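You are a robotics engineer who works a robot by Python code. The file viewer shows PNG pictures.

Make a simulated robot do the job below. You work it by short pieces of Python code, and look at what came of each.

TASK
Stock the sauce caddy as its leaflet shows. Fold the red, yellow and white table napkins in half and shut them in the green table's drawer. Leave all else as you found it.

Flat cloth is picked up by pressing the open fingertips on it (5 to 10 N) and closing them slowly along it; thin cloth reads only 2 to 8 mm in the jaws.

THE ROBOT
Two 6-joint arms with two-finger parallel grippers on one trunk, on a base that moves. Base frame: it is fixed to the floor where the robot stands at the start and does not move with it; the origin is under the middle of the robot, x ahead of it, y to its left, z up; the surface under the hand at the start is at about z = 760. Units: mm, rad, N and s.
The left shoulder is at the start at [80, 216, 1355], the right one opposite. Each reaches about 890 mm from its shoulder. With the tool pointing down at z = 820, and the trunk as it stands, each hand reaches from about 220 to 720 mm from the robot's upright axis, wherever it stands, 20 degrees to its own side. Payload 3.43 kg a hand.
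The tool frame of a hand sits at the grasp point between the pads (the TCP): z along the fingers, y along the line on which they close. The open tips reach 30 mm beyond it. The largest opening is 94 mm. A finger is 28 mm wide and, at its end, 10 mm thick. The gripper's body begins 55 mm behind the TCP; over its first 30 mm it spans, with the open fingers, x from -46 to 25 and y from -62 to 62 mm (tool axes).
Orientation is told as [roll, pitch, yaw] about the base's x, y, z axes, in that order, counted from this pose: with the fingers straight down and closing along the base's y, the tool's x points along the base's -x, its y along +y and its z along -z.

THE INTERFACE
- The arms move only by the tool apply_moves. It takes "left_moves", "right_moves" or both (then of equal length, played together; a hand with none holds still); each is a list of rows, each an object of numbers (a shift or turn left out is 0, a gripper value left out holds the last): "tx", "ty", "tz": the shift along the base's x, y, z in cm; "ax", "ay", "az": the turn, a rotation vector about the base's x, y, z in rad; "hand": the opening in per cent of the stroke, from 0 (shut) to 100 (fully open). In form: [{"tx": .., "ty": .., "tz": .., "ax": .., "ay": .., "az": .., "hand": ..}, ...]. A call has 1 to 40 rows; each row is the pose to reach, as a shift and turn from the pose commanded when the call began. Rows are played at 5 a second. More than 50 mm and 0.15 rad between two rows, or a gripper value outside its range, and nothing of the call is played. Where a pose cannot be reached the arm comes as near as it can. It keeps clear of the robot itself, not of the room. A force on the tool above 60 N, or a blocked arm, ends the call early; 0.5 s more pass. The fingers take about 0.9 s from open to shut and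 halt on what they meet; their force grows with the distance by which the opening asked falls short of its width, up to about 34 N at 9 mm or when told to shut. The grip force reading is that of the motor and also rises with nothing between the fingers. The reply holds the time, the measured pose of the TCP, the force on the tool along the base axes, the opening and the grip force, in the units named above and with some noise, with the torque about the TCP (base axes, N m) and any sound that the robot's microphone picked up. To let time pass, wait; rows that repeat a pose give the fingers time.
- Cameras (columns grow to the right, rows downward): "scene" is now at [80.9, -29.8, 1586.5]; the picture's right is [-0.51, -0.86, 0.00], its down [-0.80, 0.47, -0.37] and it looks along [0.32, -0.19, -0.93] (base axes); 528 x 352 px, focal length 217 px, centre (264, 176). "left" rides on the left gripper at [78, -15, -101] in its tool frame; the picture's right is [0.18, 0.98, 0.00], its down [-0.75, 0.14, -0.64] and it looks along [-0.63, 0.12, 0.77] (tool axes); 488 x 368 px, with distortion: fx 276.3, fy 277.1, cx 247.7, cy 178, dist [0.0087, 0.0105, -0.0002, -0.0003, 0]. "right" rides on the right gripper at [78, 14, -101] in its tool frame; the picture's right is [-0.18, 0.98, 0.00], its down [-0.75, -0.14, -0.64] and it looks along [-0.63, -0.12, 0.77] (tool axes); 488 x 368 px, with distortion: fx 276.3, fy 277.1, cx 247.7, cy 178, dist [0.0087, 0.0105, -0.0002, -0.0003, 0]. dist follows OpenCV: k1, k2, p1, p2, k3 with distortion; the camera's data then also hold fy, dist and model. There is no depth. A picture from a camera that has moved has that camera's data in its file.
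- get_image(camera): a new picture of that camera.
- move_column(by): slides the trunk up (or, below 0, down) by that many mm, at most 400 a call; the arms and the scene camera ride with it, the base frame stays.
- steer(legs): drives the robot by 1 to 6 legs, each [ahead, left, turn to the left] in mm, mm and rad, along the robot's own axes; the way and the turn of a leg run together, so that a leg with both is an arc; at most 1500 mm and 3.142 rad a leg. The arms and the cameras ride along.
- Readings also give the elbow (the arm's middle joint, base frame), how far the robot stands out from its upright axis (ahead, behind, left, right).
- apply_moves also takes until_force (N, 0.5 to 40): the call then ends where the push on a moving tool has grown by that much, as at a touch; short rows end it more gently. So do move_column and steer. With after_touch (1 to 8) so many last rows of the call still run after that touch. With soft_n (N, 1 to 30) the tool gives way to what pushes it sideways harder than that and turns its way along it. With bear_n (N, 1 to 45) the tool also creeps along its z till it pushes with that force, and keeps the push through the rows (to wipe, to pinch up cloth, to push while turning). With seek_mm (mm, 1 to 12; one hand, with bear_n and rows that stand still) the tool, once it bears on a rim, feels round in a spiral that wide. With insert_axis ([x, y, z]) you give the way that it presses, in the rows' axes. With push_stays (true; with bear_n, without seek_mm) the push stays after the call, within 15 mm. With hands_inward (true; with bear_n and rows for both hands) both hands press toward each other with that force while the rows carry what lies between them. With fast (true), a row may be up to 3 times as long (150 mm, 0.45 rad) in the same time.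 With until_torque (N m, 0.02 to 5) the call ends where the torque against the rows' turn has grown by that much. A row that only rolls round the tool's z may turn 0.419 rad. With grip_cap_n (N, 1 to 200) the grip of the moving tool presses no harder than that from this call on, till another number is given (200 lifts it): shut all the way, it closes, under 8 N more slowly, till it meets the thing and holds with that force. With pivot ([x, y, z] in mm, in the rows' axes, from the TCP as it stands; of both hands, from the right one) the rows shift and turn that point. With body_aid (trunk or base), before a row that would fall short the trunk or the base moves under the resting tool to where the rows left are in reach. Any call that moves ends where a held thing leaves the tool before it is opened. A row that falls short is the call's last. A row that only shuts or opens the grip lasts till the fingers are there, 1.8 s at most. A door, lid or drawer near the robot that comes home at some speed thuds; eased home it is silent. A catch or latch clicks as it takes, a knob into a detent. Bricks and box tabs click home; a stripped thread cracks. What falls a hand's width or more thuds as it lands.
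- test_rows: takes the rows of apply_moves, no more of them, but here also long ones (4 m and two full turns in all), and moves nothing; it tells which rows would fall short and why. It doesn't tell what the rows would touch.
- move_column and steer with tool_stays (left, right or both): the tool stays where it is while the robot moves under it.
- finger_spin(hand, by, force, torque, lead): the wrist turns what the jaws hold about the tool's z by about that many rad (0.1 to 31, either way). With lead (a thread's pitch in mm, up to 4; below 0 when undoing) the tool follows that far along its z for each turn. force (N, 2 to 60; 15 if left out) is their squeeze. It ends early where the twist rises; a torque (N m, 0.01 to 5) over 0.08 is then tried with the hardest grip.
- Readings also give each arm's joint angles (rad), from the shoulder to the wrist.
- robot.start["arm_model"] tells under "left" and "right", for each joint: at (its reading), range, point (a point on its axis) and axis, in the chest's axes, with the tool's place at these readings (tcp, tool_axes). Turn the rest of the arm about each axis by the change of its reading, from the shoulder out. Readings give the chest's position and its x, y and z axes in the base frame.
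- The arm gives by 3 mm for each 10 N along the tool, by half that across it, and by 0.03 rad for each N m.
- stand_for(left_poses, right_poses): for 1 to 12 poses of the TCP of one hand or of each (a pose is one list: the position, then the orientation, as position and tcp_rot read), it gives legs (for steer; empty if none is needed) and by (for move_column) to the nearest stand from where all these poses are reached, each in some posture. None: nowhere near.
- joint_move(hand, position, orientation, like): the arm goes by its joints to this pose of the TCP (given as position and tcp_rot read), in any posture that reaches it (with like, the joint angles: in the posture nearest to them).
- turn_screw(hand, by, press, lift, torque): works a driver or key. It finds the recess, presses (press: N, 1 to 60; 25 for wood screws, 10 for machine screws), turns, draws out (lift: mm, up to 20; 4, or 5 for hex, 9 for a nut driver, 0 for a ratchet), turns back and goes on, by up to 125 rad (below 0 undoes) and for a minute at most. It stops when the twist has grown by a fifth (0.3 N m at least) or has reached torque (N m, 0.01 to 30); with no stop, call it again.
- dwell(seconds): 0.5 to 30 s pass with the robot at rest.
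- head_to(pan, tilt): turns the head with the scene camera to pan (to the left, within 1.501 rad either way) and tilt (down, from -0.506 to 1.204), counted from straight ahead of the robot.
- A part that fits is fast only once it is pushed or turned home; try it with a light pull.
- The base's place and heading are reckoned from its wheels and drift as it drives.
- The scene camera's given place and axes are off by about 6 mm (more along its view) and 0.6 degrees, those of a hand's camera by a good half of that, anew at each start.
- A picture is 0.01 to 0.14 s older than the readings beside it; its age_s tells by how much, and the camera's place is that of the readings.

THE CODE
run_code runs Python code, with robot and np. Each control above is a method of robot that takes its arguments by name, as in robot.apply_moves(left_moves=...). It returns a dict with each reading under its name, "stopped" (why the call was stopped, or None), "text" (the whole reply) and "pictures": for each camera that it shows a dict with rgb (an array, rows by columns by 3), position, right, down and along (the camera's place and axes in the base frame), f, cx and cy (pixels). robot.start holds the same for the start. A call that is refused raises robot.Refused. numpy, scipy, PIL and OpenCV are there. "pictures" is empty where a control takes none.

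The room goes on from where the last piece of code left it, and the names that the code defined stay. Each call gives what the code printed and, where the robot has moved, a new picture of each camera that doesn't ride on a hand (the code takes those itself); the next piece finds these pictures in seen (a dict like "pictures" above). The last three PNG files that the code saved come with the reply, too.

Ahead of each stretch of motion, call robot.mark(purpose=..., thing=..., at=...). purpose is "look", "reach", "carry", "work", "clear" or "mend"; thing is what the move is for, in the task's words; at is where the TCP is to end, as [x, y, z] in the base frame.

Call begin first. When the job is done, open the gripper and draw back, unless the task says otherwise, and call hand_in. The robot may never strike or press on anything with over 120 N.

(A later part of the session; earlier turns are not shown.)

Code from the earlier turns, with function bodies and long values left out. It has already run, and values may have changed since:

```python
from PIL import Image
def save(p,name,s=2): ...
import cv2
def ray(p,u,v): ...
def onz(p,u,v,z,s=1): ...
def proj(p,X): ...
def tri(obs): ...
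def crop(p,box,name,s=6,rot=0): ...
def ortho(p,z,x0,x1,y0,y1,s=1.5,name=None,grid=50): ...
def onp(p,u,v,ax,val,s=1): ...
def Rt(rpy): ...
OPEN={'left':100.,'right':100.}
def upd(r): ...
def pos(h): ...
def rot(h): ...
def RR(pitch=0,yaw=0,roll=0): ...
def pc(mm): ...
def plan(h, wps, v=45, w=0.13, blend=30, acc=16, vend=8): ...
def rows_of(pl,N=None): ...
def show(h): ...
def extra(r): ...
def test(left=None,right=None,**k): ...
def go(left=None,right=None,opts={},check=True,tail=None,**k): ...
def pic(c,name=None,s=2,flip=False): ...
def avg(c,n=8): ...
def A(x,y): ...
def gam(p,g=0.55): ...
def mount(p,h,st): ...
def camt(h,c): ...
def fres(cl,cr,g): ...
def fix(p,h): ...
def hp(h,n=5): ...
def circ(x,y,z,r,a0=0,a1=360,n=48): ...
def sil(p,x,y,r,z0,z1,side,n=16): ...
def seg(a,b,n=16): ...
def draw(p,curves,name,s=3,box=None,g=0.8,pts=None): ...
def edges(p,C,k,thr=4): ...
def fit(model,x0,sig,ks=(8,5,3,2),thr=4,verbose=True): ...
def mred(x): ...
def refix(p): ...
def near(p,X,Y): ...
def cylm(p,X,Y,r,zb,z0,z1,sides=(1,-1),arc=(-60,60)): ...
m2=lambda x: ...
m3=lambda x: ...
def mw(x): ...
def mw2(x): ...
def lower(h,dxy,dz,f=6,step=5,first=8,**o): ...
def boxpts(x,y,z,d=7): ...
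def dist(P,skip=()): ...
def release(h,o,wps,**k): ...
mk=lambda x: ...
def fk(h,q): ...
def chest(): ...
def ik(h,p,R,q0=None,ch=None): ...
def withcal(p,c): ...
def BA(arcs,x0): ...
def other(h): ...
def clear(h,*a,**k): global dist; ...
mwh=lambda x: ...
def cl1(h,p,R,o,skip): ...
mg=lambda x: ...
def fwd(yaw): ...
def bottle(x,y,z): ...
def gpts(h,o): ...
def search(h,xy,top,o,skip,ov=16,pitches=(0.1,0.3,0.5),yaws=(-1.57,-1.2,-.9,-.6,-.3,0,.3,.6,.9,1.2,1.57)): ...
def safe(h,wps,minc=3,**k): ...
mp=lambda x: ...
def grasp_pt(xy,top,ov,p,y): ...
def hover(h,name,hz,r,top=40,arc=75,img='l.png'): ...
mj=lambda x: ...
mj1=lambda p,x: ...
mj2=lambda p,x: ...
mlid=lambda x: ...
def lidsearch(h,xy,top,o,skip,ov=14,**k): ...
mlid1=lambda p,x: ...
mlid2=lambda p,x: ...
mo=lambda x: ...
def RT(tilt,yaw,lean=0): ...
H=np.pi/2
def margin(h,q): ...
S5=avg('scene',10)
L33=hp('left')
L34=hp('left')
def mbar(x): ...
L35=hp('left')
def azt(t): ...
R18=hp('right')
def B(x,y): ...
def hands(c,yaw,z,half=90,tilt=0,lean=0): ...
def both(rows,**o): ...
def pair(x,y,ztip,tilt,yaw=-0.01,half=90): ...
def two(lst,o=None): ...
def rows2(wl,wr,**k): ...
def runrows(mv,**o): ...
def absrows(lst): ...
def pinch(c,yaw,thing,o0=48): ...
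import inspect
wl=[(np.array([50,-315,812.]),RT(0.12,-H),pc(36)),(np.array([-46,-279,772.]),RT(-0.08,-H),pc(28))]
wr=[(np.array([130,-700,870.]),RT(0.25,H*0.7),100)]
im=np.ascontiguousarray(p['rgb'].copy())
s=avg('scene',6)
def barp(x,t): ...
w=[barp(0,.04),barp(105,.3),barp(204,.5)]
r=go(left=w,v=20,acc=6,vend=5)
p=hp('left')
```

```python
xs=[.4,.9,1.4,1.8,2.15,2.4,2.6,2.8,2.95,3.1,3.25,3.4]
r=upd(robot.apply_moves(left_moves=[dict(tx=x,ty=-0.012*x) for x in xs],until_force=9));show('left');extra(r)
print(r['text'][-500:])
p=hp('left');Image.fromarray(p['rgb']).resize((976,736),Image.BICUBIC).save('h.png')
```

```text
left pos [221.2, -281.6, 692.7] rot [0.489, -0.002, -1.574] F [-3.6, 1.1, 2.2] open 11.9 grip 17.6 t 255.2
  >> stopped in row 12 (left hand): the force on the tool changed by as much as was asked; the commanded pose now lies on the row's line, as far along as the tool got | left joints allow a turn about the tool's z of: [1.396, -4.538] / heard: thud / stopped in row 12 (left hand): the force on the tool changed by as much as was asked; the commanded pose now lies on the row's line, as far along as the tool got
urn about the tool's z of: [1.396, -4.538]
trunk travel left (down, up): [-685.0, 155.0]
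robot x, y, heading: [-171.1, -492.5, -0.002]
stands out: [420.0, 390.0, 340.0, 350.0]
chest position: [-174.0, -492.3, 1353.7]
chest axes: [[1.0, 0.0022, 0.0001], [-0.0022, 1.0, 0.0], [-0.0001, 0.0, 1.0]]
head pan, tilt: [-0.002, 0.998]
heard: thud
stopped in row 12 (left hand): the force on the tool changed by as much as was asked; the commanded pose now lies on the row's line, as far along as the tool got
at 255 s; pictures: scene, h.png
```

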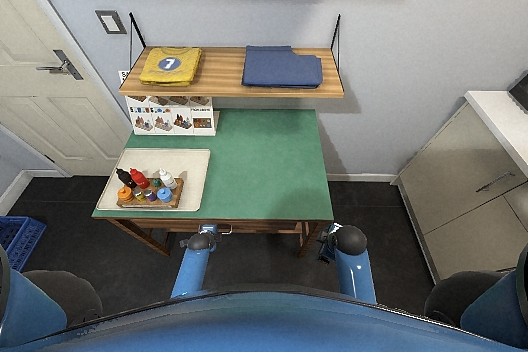

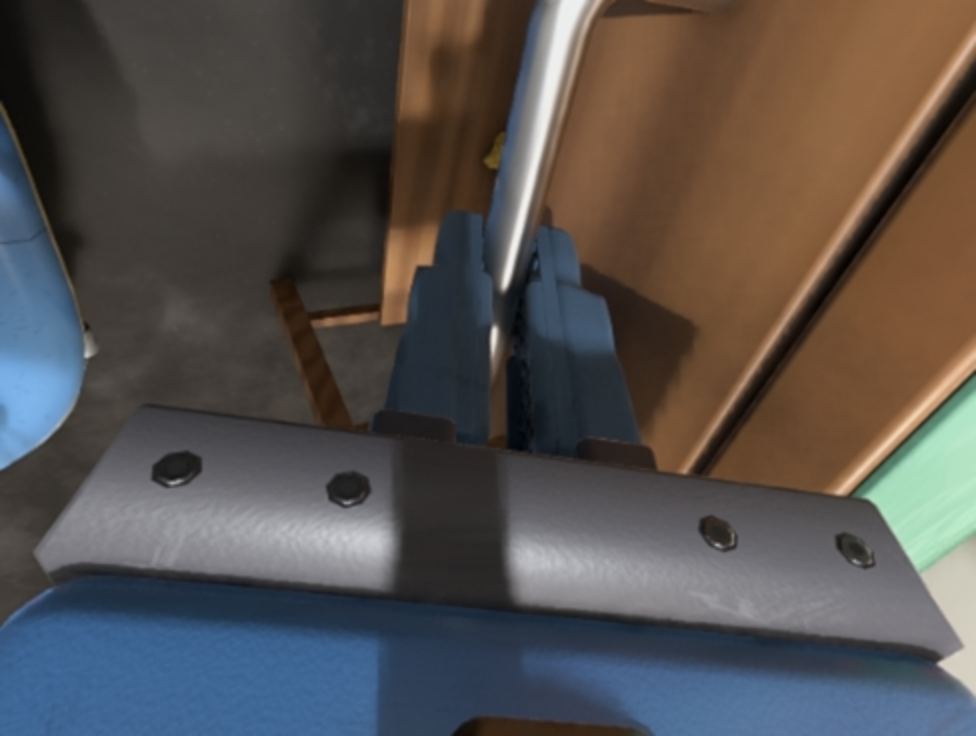

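```python
import os,glob
pshut=p
names=[]
for k,v in list(globals().items()):
    if isinstance(v,dict) and 'rgb' in v and 'position' in v:
        names.append((k,np.asarray(v['rgb']).shape,np.round(v['position']).tolist(),np.round(v['along'],2).tolist()))
for n in names: print(n)
print(os.getcwd()); print(sorted(glob.glob('*'),key=os.path.getmtime)[-80:])
Image.fromarray(p['rgb'][40:120,200:300]).resize((1000,800),Image.BICUBIC).save('c.png')
```

```text
('p', (368, 488, 3), [161.0, -205.0, 774.0], [0.46, -0.63, -0.62])
('S', (352, 528, 3), [81.0, -30.0, 1586.0], [0.32, -0.19, -0.93])
('L1', (368, 488, 3), [446.0, 181.0, 1005.0], [0.97, -0.23, 0.11])
('S1', (352, 528, 3), [103.0, -7.0, 1599.0], [0.54, -0.05, -0.84])
('L0', (368, 488, 3), [384.0, -31.0, 1008.0], [0.63, 0.12, -0.77])
('R0', (368, 488, 3), [241.0, -439.0, 981.0], [0.63, -0.12, -0.77])
('s', (352, 528, 3), [-72.0, -492.0, 1598.0], [0.54, 0.0, -0.84])
('L0c', (368, 488, 3), [386.0, -32.0, 1008.0], [0.63, 0.12, -0.77])
('L1c', (368, 488, 3), [448.0, 179.0, 1007.0], [0.97, -0.22, 0.11])
('R1', (368, 488, 3), [441.0, -312.0, 987.0], [0.61, 0.58, -0.54])
('R2', (368, 488, 3), [490.0, -248.0, 932.0], [0.61, 0.57, -0.55])
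('R3', (368, 488, 3), [328.0, -54.0, 984.0], [0.61, 0.58, -0.54])
('R4', (368, 488, 3), [328.0, -54.0, 940.0], [0.61, 0.58, -0.54])
('L2', (368, 488, 3), [584.0, 154.0, 942.0], [0.45, -0.81, -0.37])
('R5', (368, 488, 3), [315.0, -287.0, 991.0], [0.81, 0.41, -0.41])
('L3', (368, 488, 3), [604.0, 103.0, 906.0], [0.44, -0.82, -0.37])
('L4', (368, 488, 3), [384.0, 187.0, 950.0], [0.18, -0.91, -0.37])
('L5', (368, 488, 3), [383.0, 187.0, 918.0], [0.18, -0.91, -0.37])
('L6', (368, 488, 3), [409.0, 178.0, 976.0], [0.61, -0.57, -0.55])
('L7', (368, 488, 3), [432.0, 156.0, 914.0], [0.65, -0.62, -0.45])
('L8', (368, 488, 3), [309.0, -40.0, 959.0], [0.76, -0.48, -0.45])
('R6', (368, 488, 3), [315.0, -287.0, 991.0], [0.81, 0.41, -0.41])
('S2', (352, 528, 3), [102.0, -7.0, 1599.0], [0.54, -0.05, -0.84])
('L9', (368, 488, 3), [310.0, -40.0, 923.0], [0.76, -0.48, -0.45])
('L10', (368, 488, 3), [398.0, -41.0, 970.0], [0.71, -0.05, -0.7])
('L11', (368, 488, 3), [400.0, -40.0, 927.0], [0.71, -0.06, -0.7])
('R7', (368, 488, 3), [315.0, -287.0, 991.0], [0.81, 0.41, -0.41])
('L12', (368, 488, 3), [317.0, -54.0, 965.0], [0.7, 0.12, -0.7])
('L13', (368, 488, 3), [318.0, -54.0, 934.0], [0.7, 0.12, -0.7])
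('L14', (368, 488, 3), [431.0, -69.0, 966.0], [0.82, -0.13, -0.55])
('L15', (368, 488, 3), [446.0, -54.0, 915.0], [0.78, -0.29, -0.55])
('L16', (368, 488, 3), [231.0, -38.0, 956.0], [0.84, 0.03, -0.54])
('L17', (368, 488, 3), [232.0, -39.0, 922.0], [0.84, 0.04, -0.55])
('L18', (368, 488, 3), [341.0, 182.0, 971.0], [0.77, -0.2, -0.61])
('L19', (368, 488, 3), [349.0, 175.0, 929.0], [0.77, -0.19, -0.61])
('L20', (368, 488, 3), [304.0, 105.0, 968.0], [0.29, -0.74, -0.61])
('L21', (368, 488, 3), [306.0, 105.0, 939.0], [0.29, -0.74, -0.61])
('L8a', (368, 488, 3), [231.0, -38.0, 956.0], [0.84, 0.03, -0.54])
('L22', (368, 488, 3), [468.0, 71.0, 953.0], [0.62, -0.53, -0.57])
('L23', (368, 488, 3), [482.0, 56.0, 905.0], [0.62, -0.52, -0.59])
('L24', (368, 488, 3), [265.0, -25.0, 947.0], [0.62, -0.52, -0.59])
('L25', (368, 488, 3), [265.0, -25.0, 913.0], [0.62, -0.52, -0.59])
('R8', (368, 488, 3), [351.0, -278.0, 952.0], [0.64, 0.49, -0.59])
('L26', (368, 488, 3), [252.0, 261.0, 953.0], [0.79, -0.29, -0.54])
('R9', (368, 488, 3), [356.0, -263.0, 899.0], [0.64, 0.51, -0.58])
('R10', (368, 488, 3), [261.0, -2.0, 941.0], [0.64, 0.51, -0.57])
('L27', (368, 488, 3), [252.0, 261.0, 953.0], [0.79, -0.29, -0.54])
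('R11', (368, 488, 3), [321.0, -256.0, 968.0], [0.64, 0.5, -0.58])
('R12', (368, 488, 3), [260.0, -2.0, 907.0], [0.64, 0.51, -0.57])
('R13', (368, 488, 3), [266.0, -212.0, 930.0], [0.72, 0.22, -0.66])
('R14', (368, 488, 3), [270.0, -209.0, 894.0], [0.73, 0.22, -0.65])
('R15', (368, 488, 3), [242.0, -97.0, 965.0], [0.76, 0.03, -0.65])
('R16', (368, 488, 3), [242.0, -98.0, 953.0], [0.76, 0.03, -0.65])
('L28', (368, 488, 3), [277.0, 199.0, 931.0], [0.7, -0.29, -0.65])
('L29', (368, 488, 3), [284.0, 191.0, 895.0], [0.69, -0.28, -0.66])
('L30', (368, 488, 3), [251.0, 78.0, 965.0], [0.75, -0.08, -0.65])
('L31', (368, 488, 3), [251.0, 77.0, 953.0], [0.75, -0.08, -0.65])
('R17', (368, 488, 3), [236.0, -254.0, 982.0], [0.77, -0.12, -0.63])
('S3', (352, 528, 3), [103.0, -7.0, 1599.0], [0.54, -0.05, -0.84])
('L32', (368, 488, 3), [250.0, 256.0, 993.0], [0.68, -0.53, -0.51])
('S4', (352, 528, 3), [40.0, -82.0, 1611.0], [0.08, -0.66, -0.75])
('S5', (352, 528, 3), [-70.0, -490.0, 1599.0], [0.54, -0.0, -0.84])
('L33', (368, 488, 3), [76.0, -235.0, 993.0], [0.68, -0.52, -0.51])
('L34', (368, 488, 3), [131.0, -207.0, 828.0], [0.47, -0.63, -0.62])
('L35', (368, 488, 3), [136.0, -205.0, 774.0], [0.47, -0.63, -0.61])
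('S6', (352, 528, 3), [-71.0, -492.0, 1599.0], [0.54, 0.0, -0.84])
('L36', (368, 488, 3), [-21.0, -203.0, 797.0], [0.16, -0.63, -0.76])
('R18', (368, 488, 3), [62.0, -746.0, 982.0], [0.77, -0.12, -0.63])
('pl', (368, 488, 3), [91.0, -282.0, 900.0], [0.33, -0.64, -0.69])
('pr', (368, 488, 3), [87.0, -621.0, 900.0], [0.34, 0.63, -0.69])
('L37', (368, 488, 3), [399.0, -207.0, 929.0], [0.09, -0.64, -0.76])
('R19', (368, 488, 3), [389.0, -543.0, 933.0], [0.14, 0.63, -0.77])
('L38', (368, 488, 3), [403.0, -208.0, 892.0], [0.09, -0.63, -0.77])
('R20', (368, 488, 3), [389.0, -544.0, 891.0], [0.15, 0.63, -0.76])
('L39', (368, 488, 3), [151.0, -283.0, 916.0], [0.4, -0.64, -0.66])
('R21', (368, 488, 3), [147.0, -621.0, 916.0], [0.41, 0.63, -0.66])
('S7', (352, 528, 3), [-71.0, -492.0, 1599.0], [0.54, 0.0, -0.84])
('L40', (368, 488, 3), [54.0, -282.0, 769.0], [0.43, -0.64, -0.64])
('R22', (368, 488, 3), [54.0, -620.0, 770.0], [0.44, 0.63, -0.64])
('L41', (368, 488, 3), [91.0, -283.0, 899.0], [0.33, -0.63, -0.7])
('R23', (368, 488, 3), [87.0, -621.0, 899.0], [0.34, 0.63, -0.7])
('S8', (352, 528, 3), [-71.0, -492.0, 1599.0], [0.54, 0.0, -0.84])
('L42', (368, 488, 3), [398.0, -475.0, 925.0], [0.1, -0.64, -0.77])
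('R24', (368, 488, 3), [386.0, -811.0, 926.0], [0.14, 0.63, -0.76])
('L43', (368, 488, 3), [399.0, -478.0, 892.0], [0.1, -0.64, -0.76])
('R25', (368, 488, 3), [385.0, -814.0, 892.0], [0.15, 0.62, -0.77])
('L44', (368, 488, 3), [400.0, -478.0, 909.0], [0.09, -0.64, -0.76])
('R26', (368, 488, 3), [386.0, -814.0, 908.0], [0.15, 0.63, -0.77])
('L45', (368, 488, 3), [347.0, -433.0, 1008.0], [0.26, -0.64, -0.73])
('R27', (368, 488, 3), [336.0, -769.0, 1009.0], [0.3, 0.63, -0.72])
('L46', (368, 488, 3), [53.0, -282.0, 774.0], [0.43, -0.63, -0.64])
('R28', (368, 488, 3), [51.0, -619.0, 775.0], [0.44, 0.63, -0.64])
('S9', (352, 528, 3), [-71.0, -492.0, 1599.0], [0.54, 0.0, -0.84])
('L47', (368, 488, 3), [91.0, -284.0, 901.0], [0.33, -0.63, -0.7])
('R29', (368, 488, 3), [86.0, -620.0, 900.0], [0.35, 0.63, -0.7])
('L48', (368, 488, 3), [492.0, -333.0, 849.0], [0.61, -0.65, -0.46])
('R30', (368, 488, 3), [482.0, -665.0, 849.0], [0.64, 0.61, -0.46])
('L49', (368, 488, 3), [224.0, -313.0, 847.0], [0.61, -0.65, -0.45])
('R31', (368, 488, 3), [214.0, -644.0, 848.0], [0.65, 0.61, -0.45])
('S10', (352, 528, 3), [-71.0, -492.0, 1598.0], [0.54, 0.0, -0.84])
('L50', (368, 488, 3), [412.0, -319.0, 920.0], [0.09, -0.64, -0.77])
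('R32', (368, 488, 3), [400.0, -657.0, 920.0], [0.13, 0.63, -0.77])
('L51', (368, 488, 3), [412.0, -321.0, 892.0], [0.1, -0.63, -0.77])
('R33', (368, 488, 3), [402.0, -657.0, 891.0], [0.14, 0.63, -0.77])
('L52', (368, 488, 3), [151.0, -282.0, 922.0], [0.42, -0.64, -0.65])
('R34', (368, 488, 3), [149.0, -620.0, 923.0], [0.43, 0.63, -0.64])
('L53', (368, 488, 3), [47.0, -283.0, 777.0], [0.42, -0.63, -0.65])
('R35', (368, 488, 3), [45.0, -620.0, 778.0], [0.43, 0.63, -0.65])
('S11', (352, 528, 3), [-71.0, -492.0, 1598.0], [0.54, 0.0, -0.84])
('pshut', (368, 488, 3), [161.0, -205.0, 774.0], [0.46, -0.63, -0.62])
/workdir/runs/start0
['now.json', 'printed.txt', 'scene.png', 'left.png', 'right.png', 'd.png', 'l1.png', 'r1.png', 'c.png', 'b.png', 'a.png', 'l.png', 'r.png', 'o.png', 's.png', 'h.png', 'pics']
at 255 s; pictures: c.png
```

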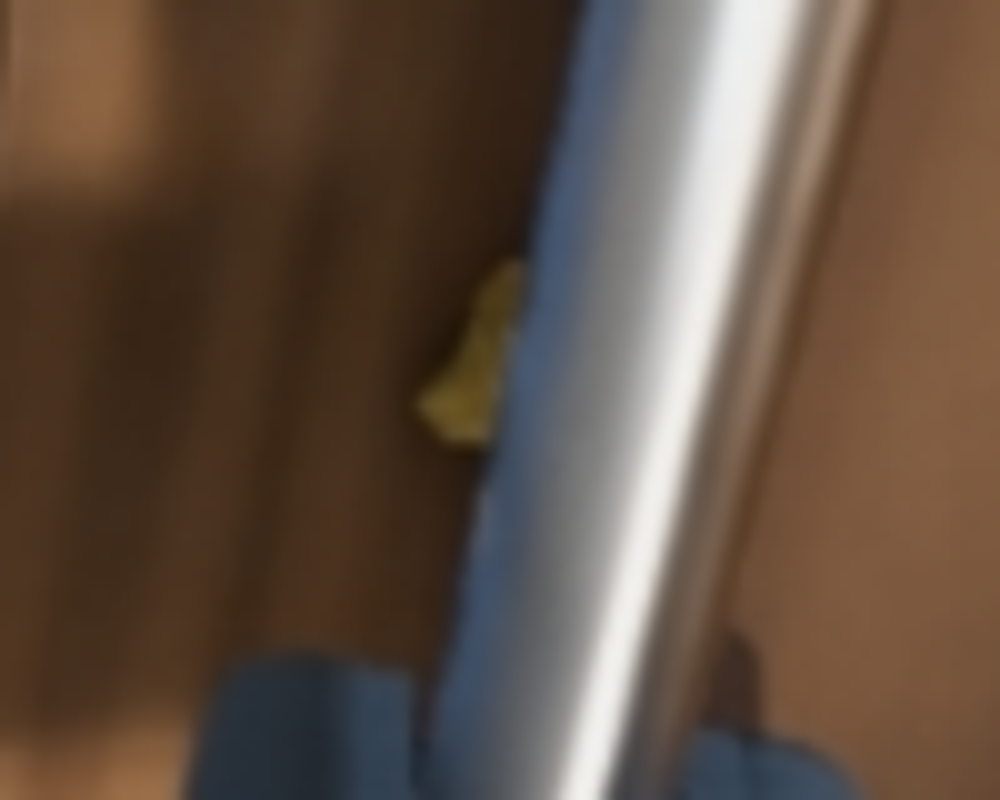

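```python
pr=hp('right')
row1=np.hstack([L33['rgb'],L34['rgb'],L35['rgb']]);row2=np.hstack([pshut['rgb'],pr['rgb'],R18['rgb']])
Image.fromarray(np.vstack([row1,row2]).astype(np.uint8)).save('a.png')
s=avg('scene',6)
g=lambda q:(255*(np.asarray(q['rgb'],float)[200:300,90:350]/255)**0.6).astype(np.uint8)
Image.fromarray(np.vstack([g(S5),g(s)])).resize((1300,1000),Image.BICUBIC).save('b.png')
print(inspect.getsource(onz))
for z in (150,200,250,300): print(z,onz(pshut,(246,77),z))
```

```text
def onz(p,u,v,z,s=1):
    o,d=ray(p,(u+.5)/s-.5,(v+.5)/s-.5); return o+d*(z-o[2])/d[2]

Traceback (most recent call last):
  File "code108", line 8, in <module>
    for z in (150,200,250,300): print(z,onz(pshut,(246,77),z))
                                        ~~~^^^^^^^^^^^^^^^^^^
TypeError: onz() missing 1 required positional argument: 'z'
at 255 s; pictures: a.png, b.png
```

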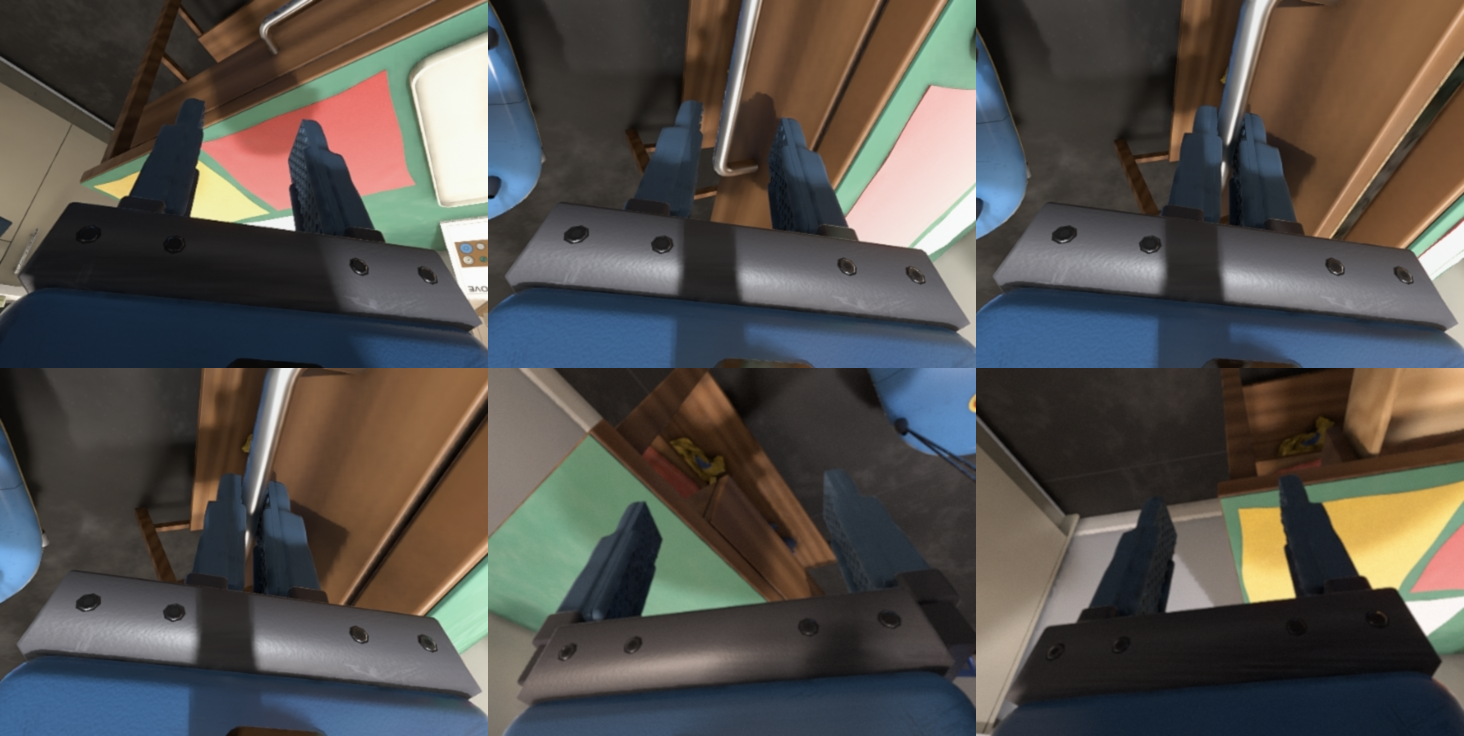

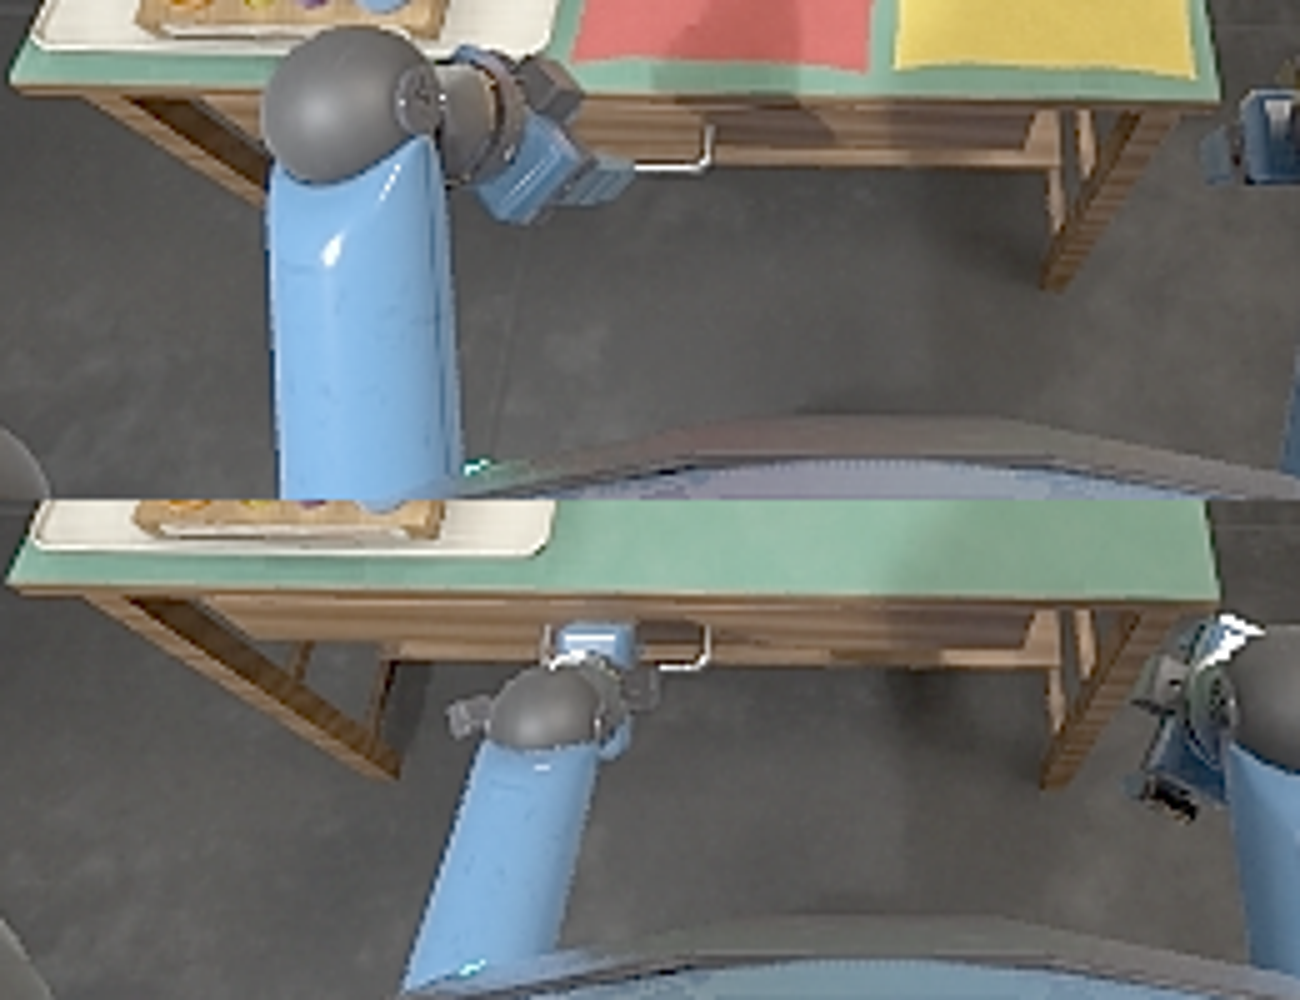

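```python
P0=pos('left');R0_=rot('left');a=azt(.49)
w=[(P0-45*a,R0_,pc(26),22),(P0-95*a,RT(.42,-H),pc(45)),(np.array([120,-260,870.]),RT(.25,-H),100)]
_o=OPEN['left'];OPEN['left']=pc(26)
clear('left',w,skip=('dfront','dright','dleft','dfloor'))
OPEN['left']=_o
robot.mark(purpose='clear',thing="green table's drawer",at=[120,-260,870])
r=release('left',26,w,blend=[10,30])
print(r['text'][-200:])
pl=hp('left');pr=hp('right');s=avg('scene',8)
Image.fromarray(np.hstack([pl['rgb'],pr['rgb']])).save('h.png')
Image.fromarray(np.hstack([np.asarray(S5['rgb']).astype(np.uint8),np.asarray(s['rgb']).astype(np.uint8)])).resize((1584,528),Image.BICUBIC).save('a.png')
Image.fromarray(np.asarray(s['rgb']).astype(np.uint8)[85:265,85:345]).resize((1430,990),Image.BICUBIC).save('b.png')
```

```text
body-table 18 at [ 221. -282.  693.]; finger-table 22 at [ 219. -282.  697.]
left pos [120.5, -260.5, 871.3] rot [0.26, 0.005, -1.569] F [-1.2, 0.3, -0.1] open 94.0 grip 0.0 t 257.8
  >> None | left joints allow a turn about the tool's z of: [1.222, -4.538]
-492.5, -0.002]
stands out: [370.0, 390.0, 340.0, 350.0]
chest position: [-174.3, -492.4, 1353.8]
chest axes: [[1.0, 0.0024, 0.0], [-0.0024, 1.0, 0.0], [0.0, 0.0, 1.0]]
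head pan, tilt: [-0.002, 0.998]
at 258 s; pictures: scene, h.png, a.png, b.png
```

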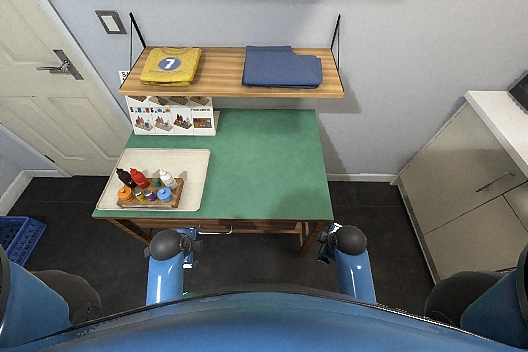

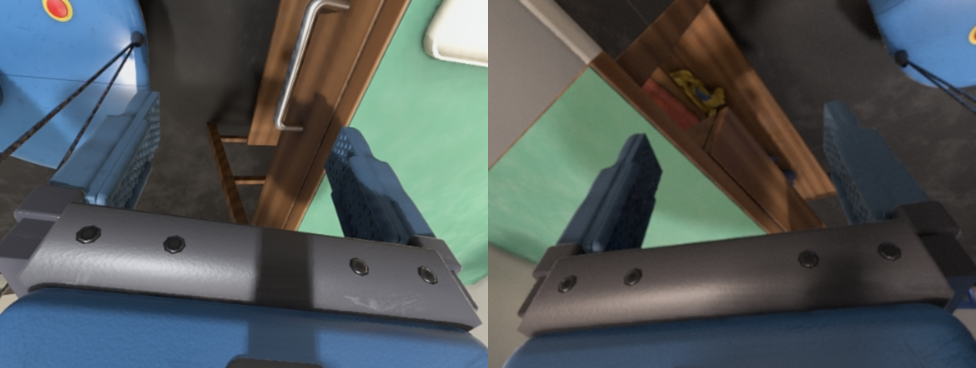

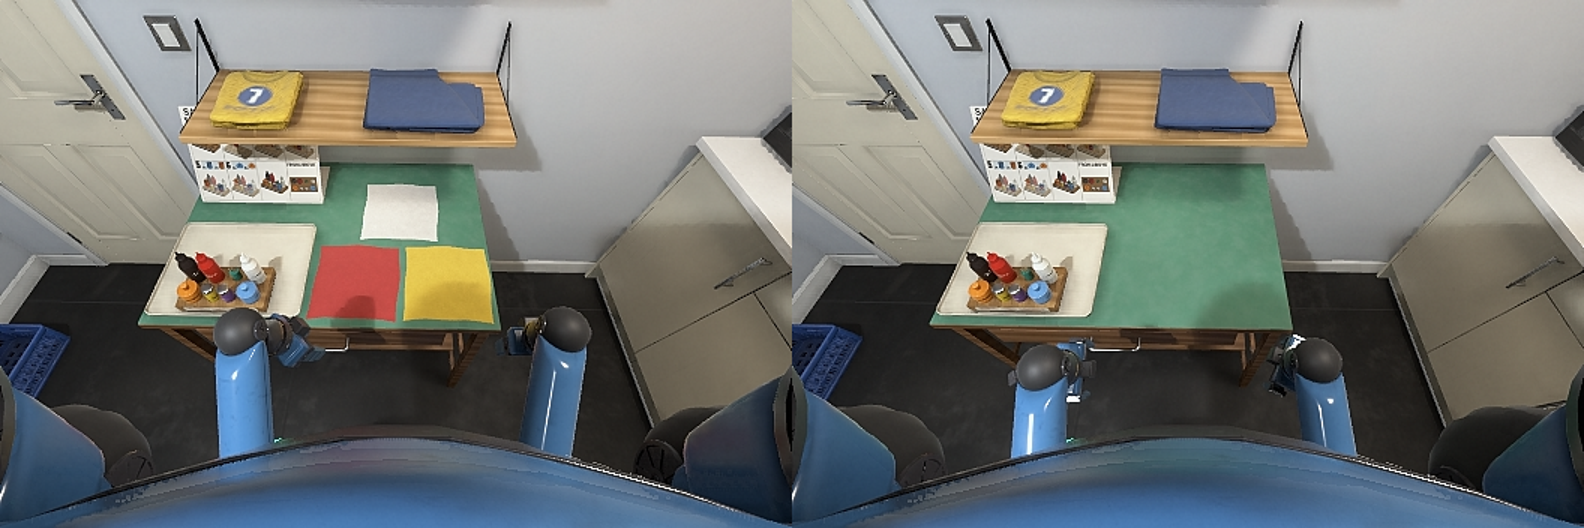

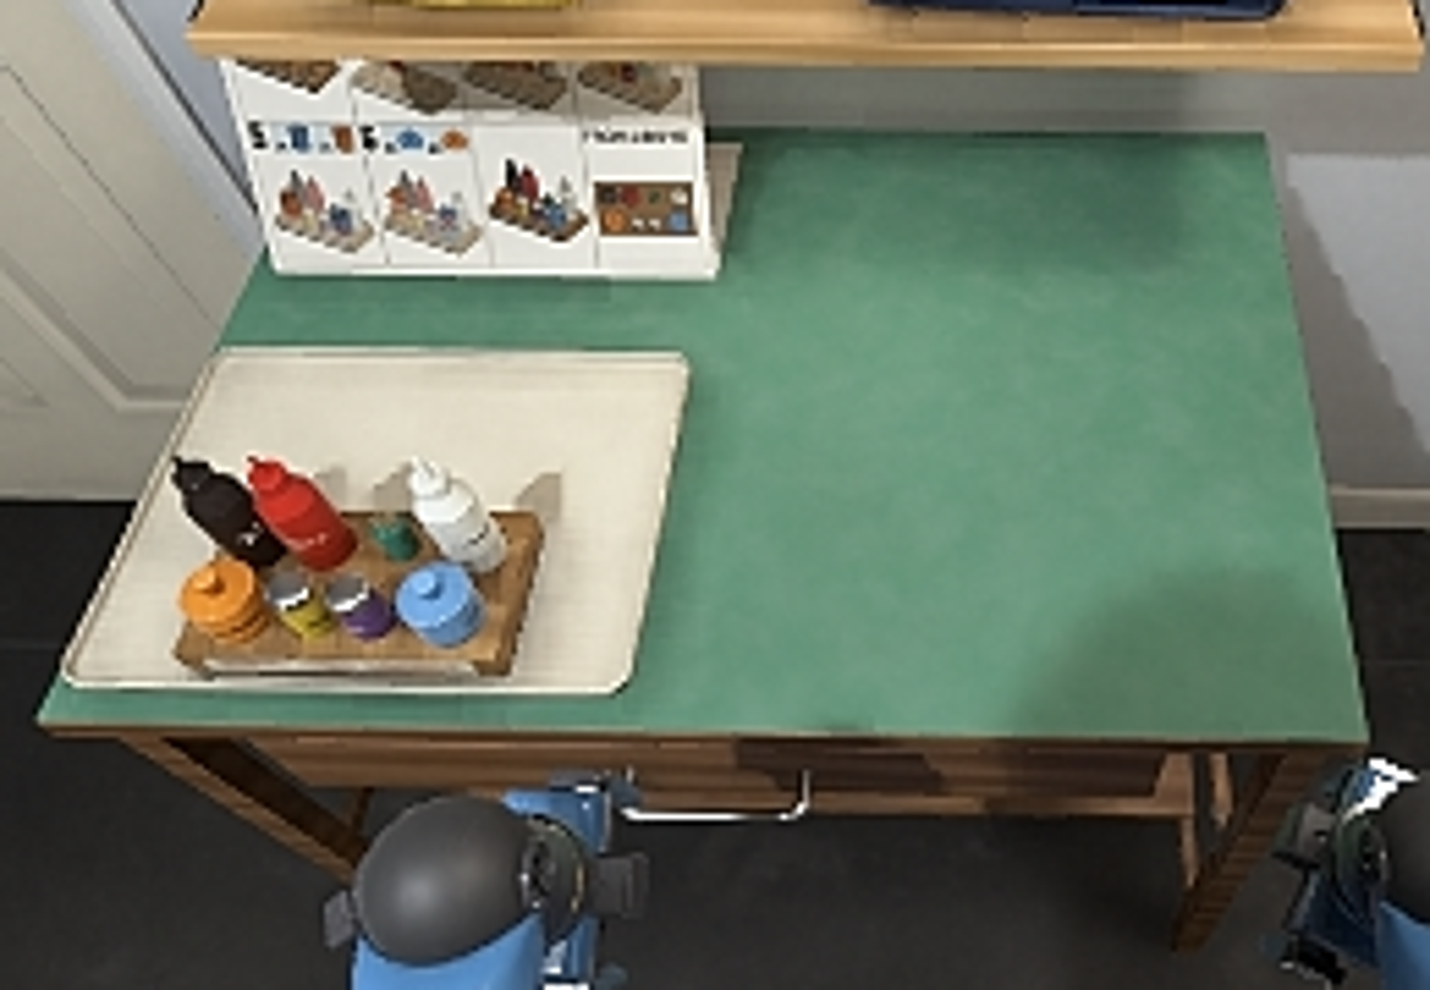

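```python
a=ortho(L34,680.6,180,300,-380,-200,4,grid=20);b=ortho(pl,680.6,180,300,-380,-200,4,grid=20)
Image.fromarray(np.hstack([a,b])).save('o.png')
```

```text
at 258 s; pictures: o.png
```

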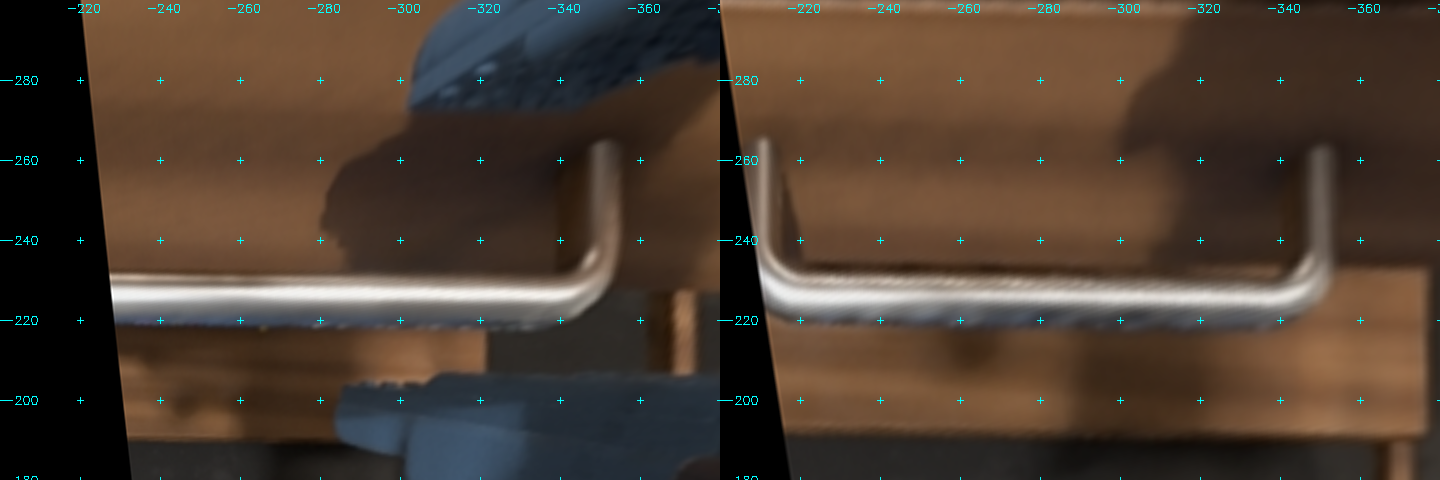

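Request:
hand_in()

```text
Handed in.
```

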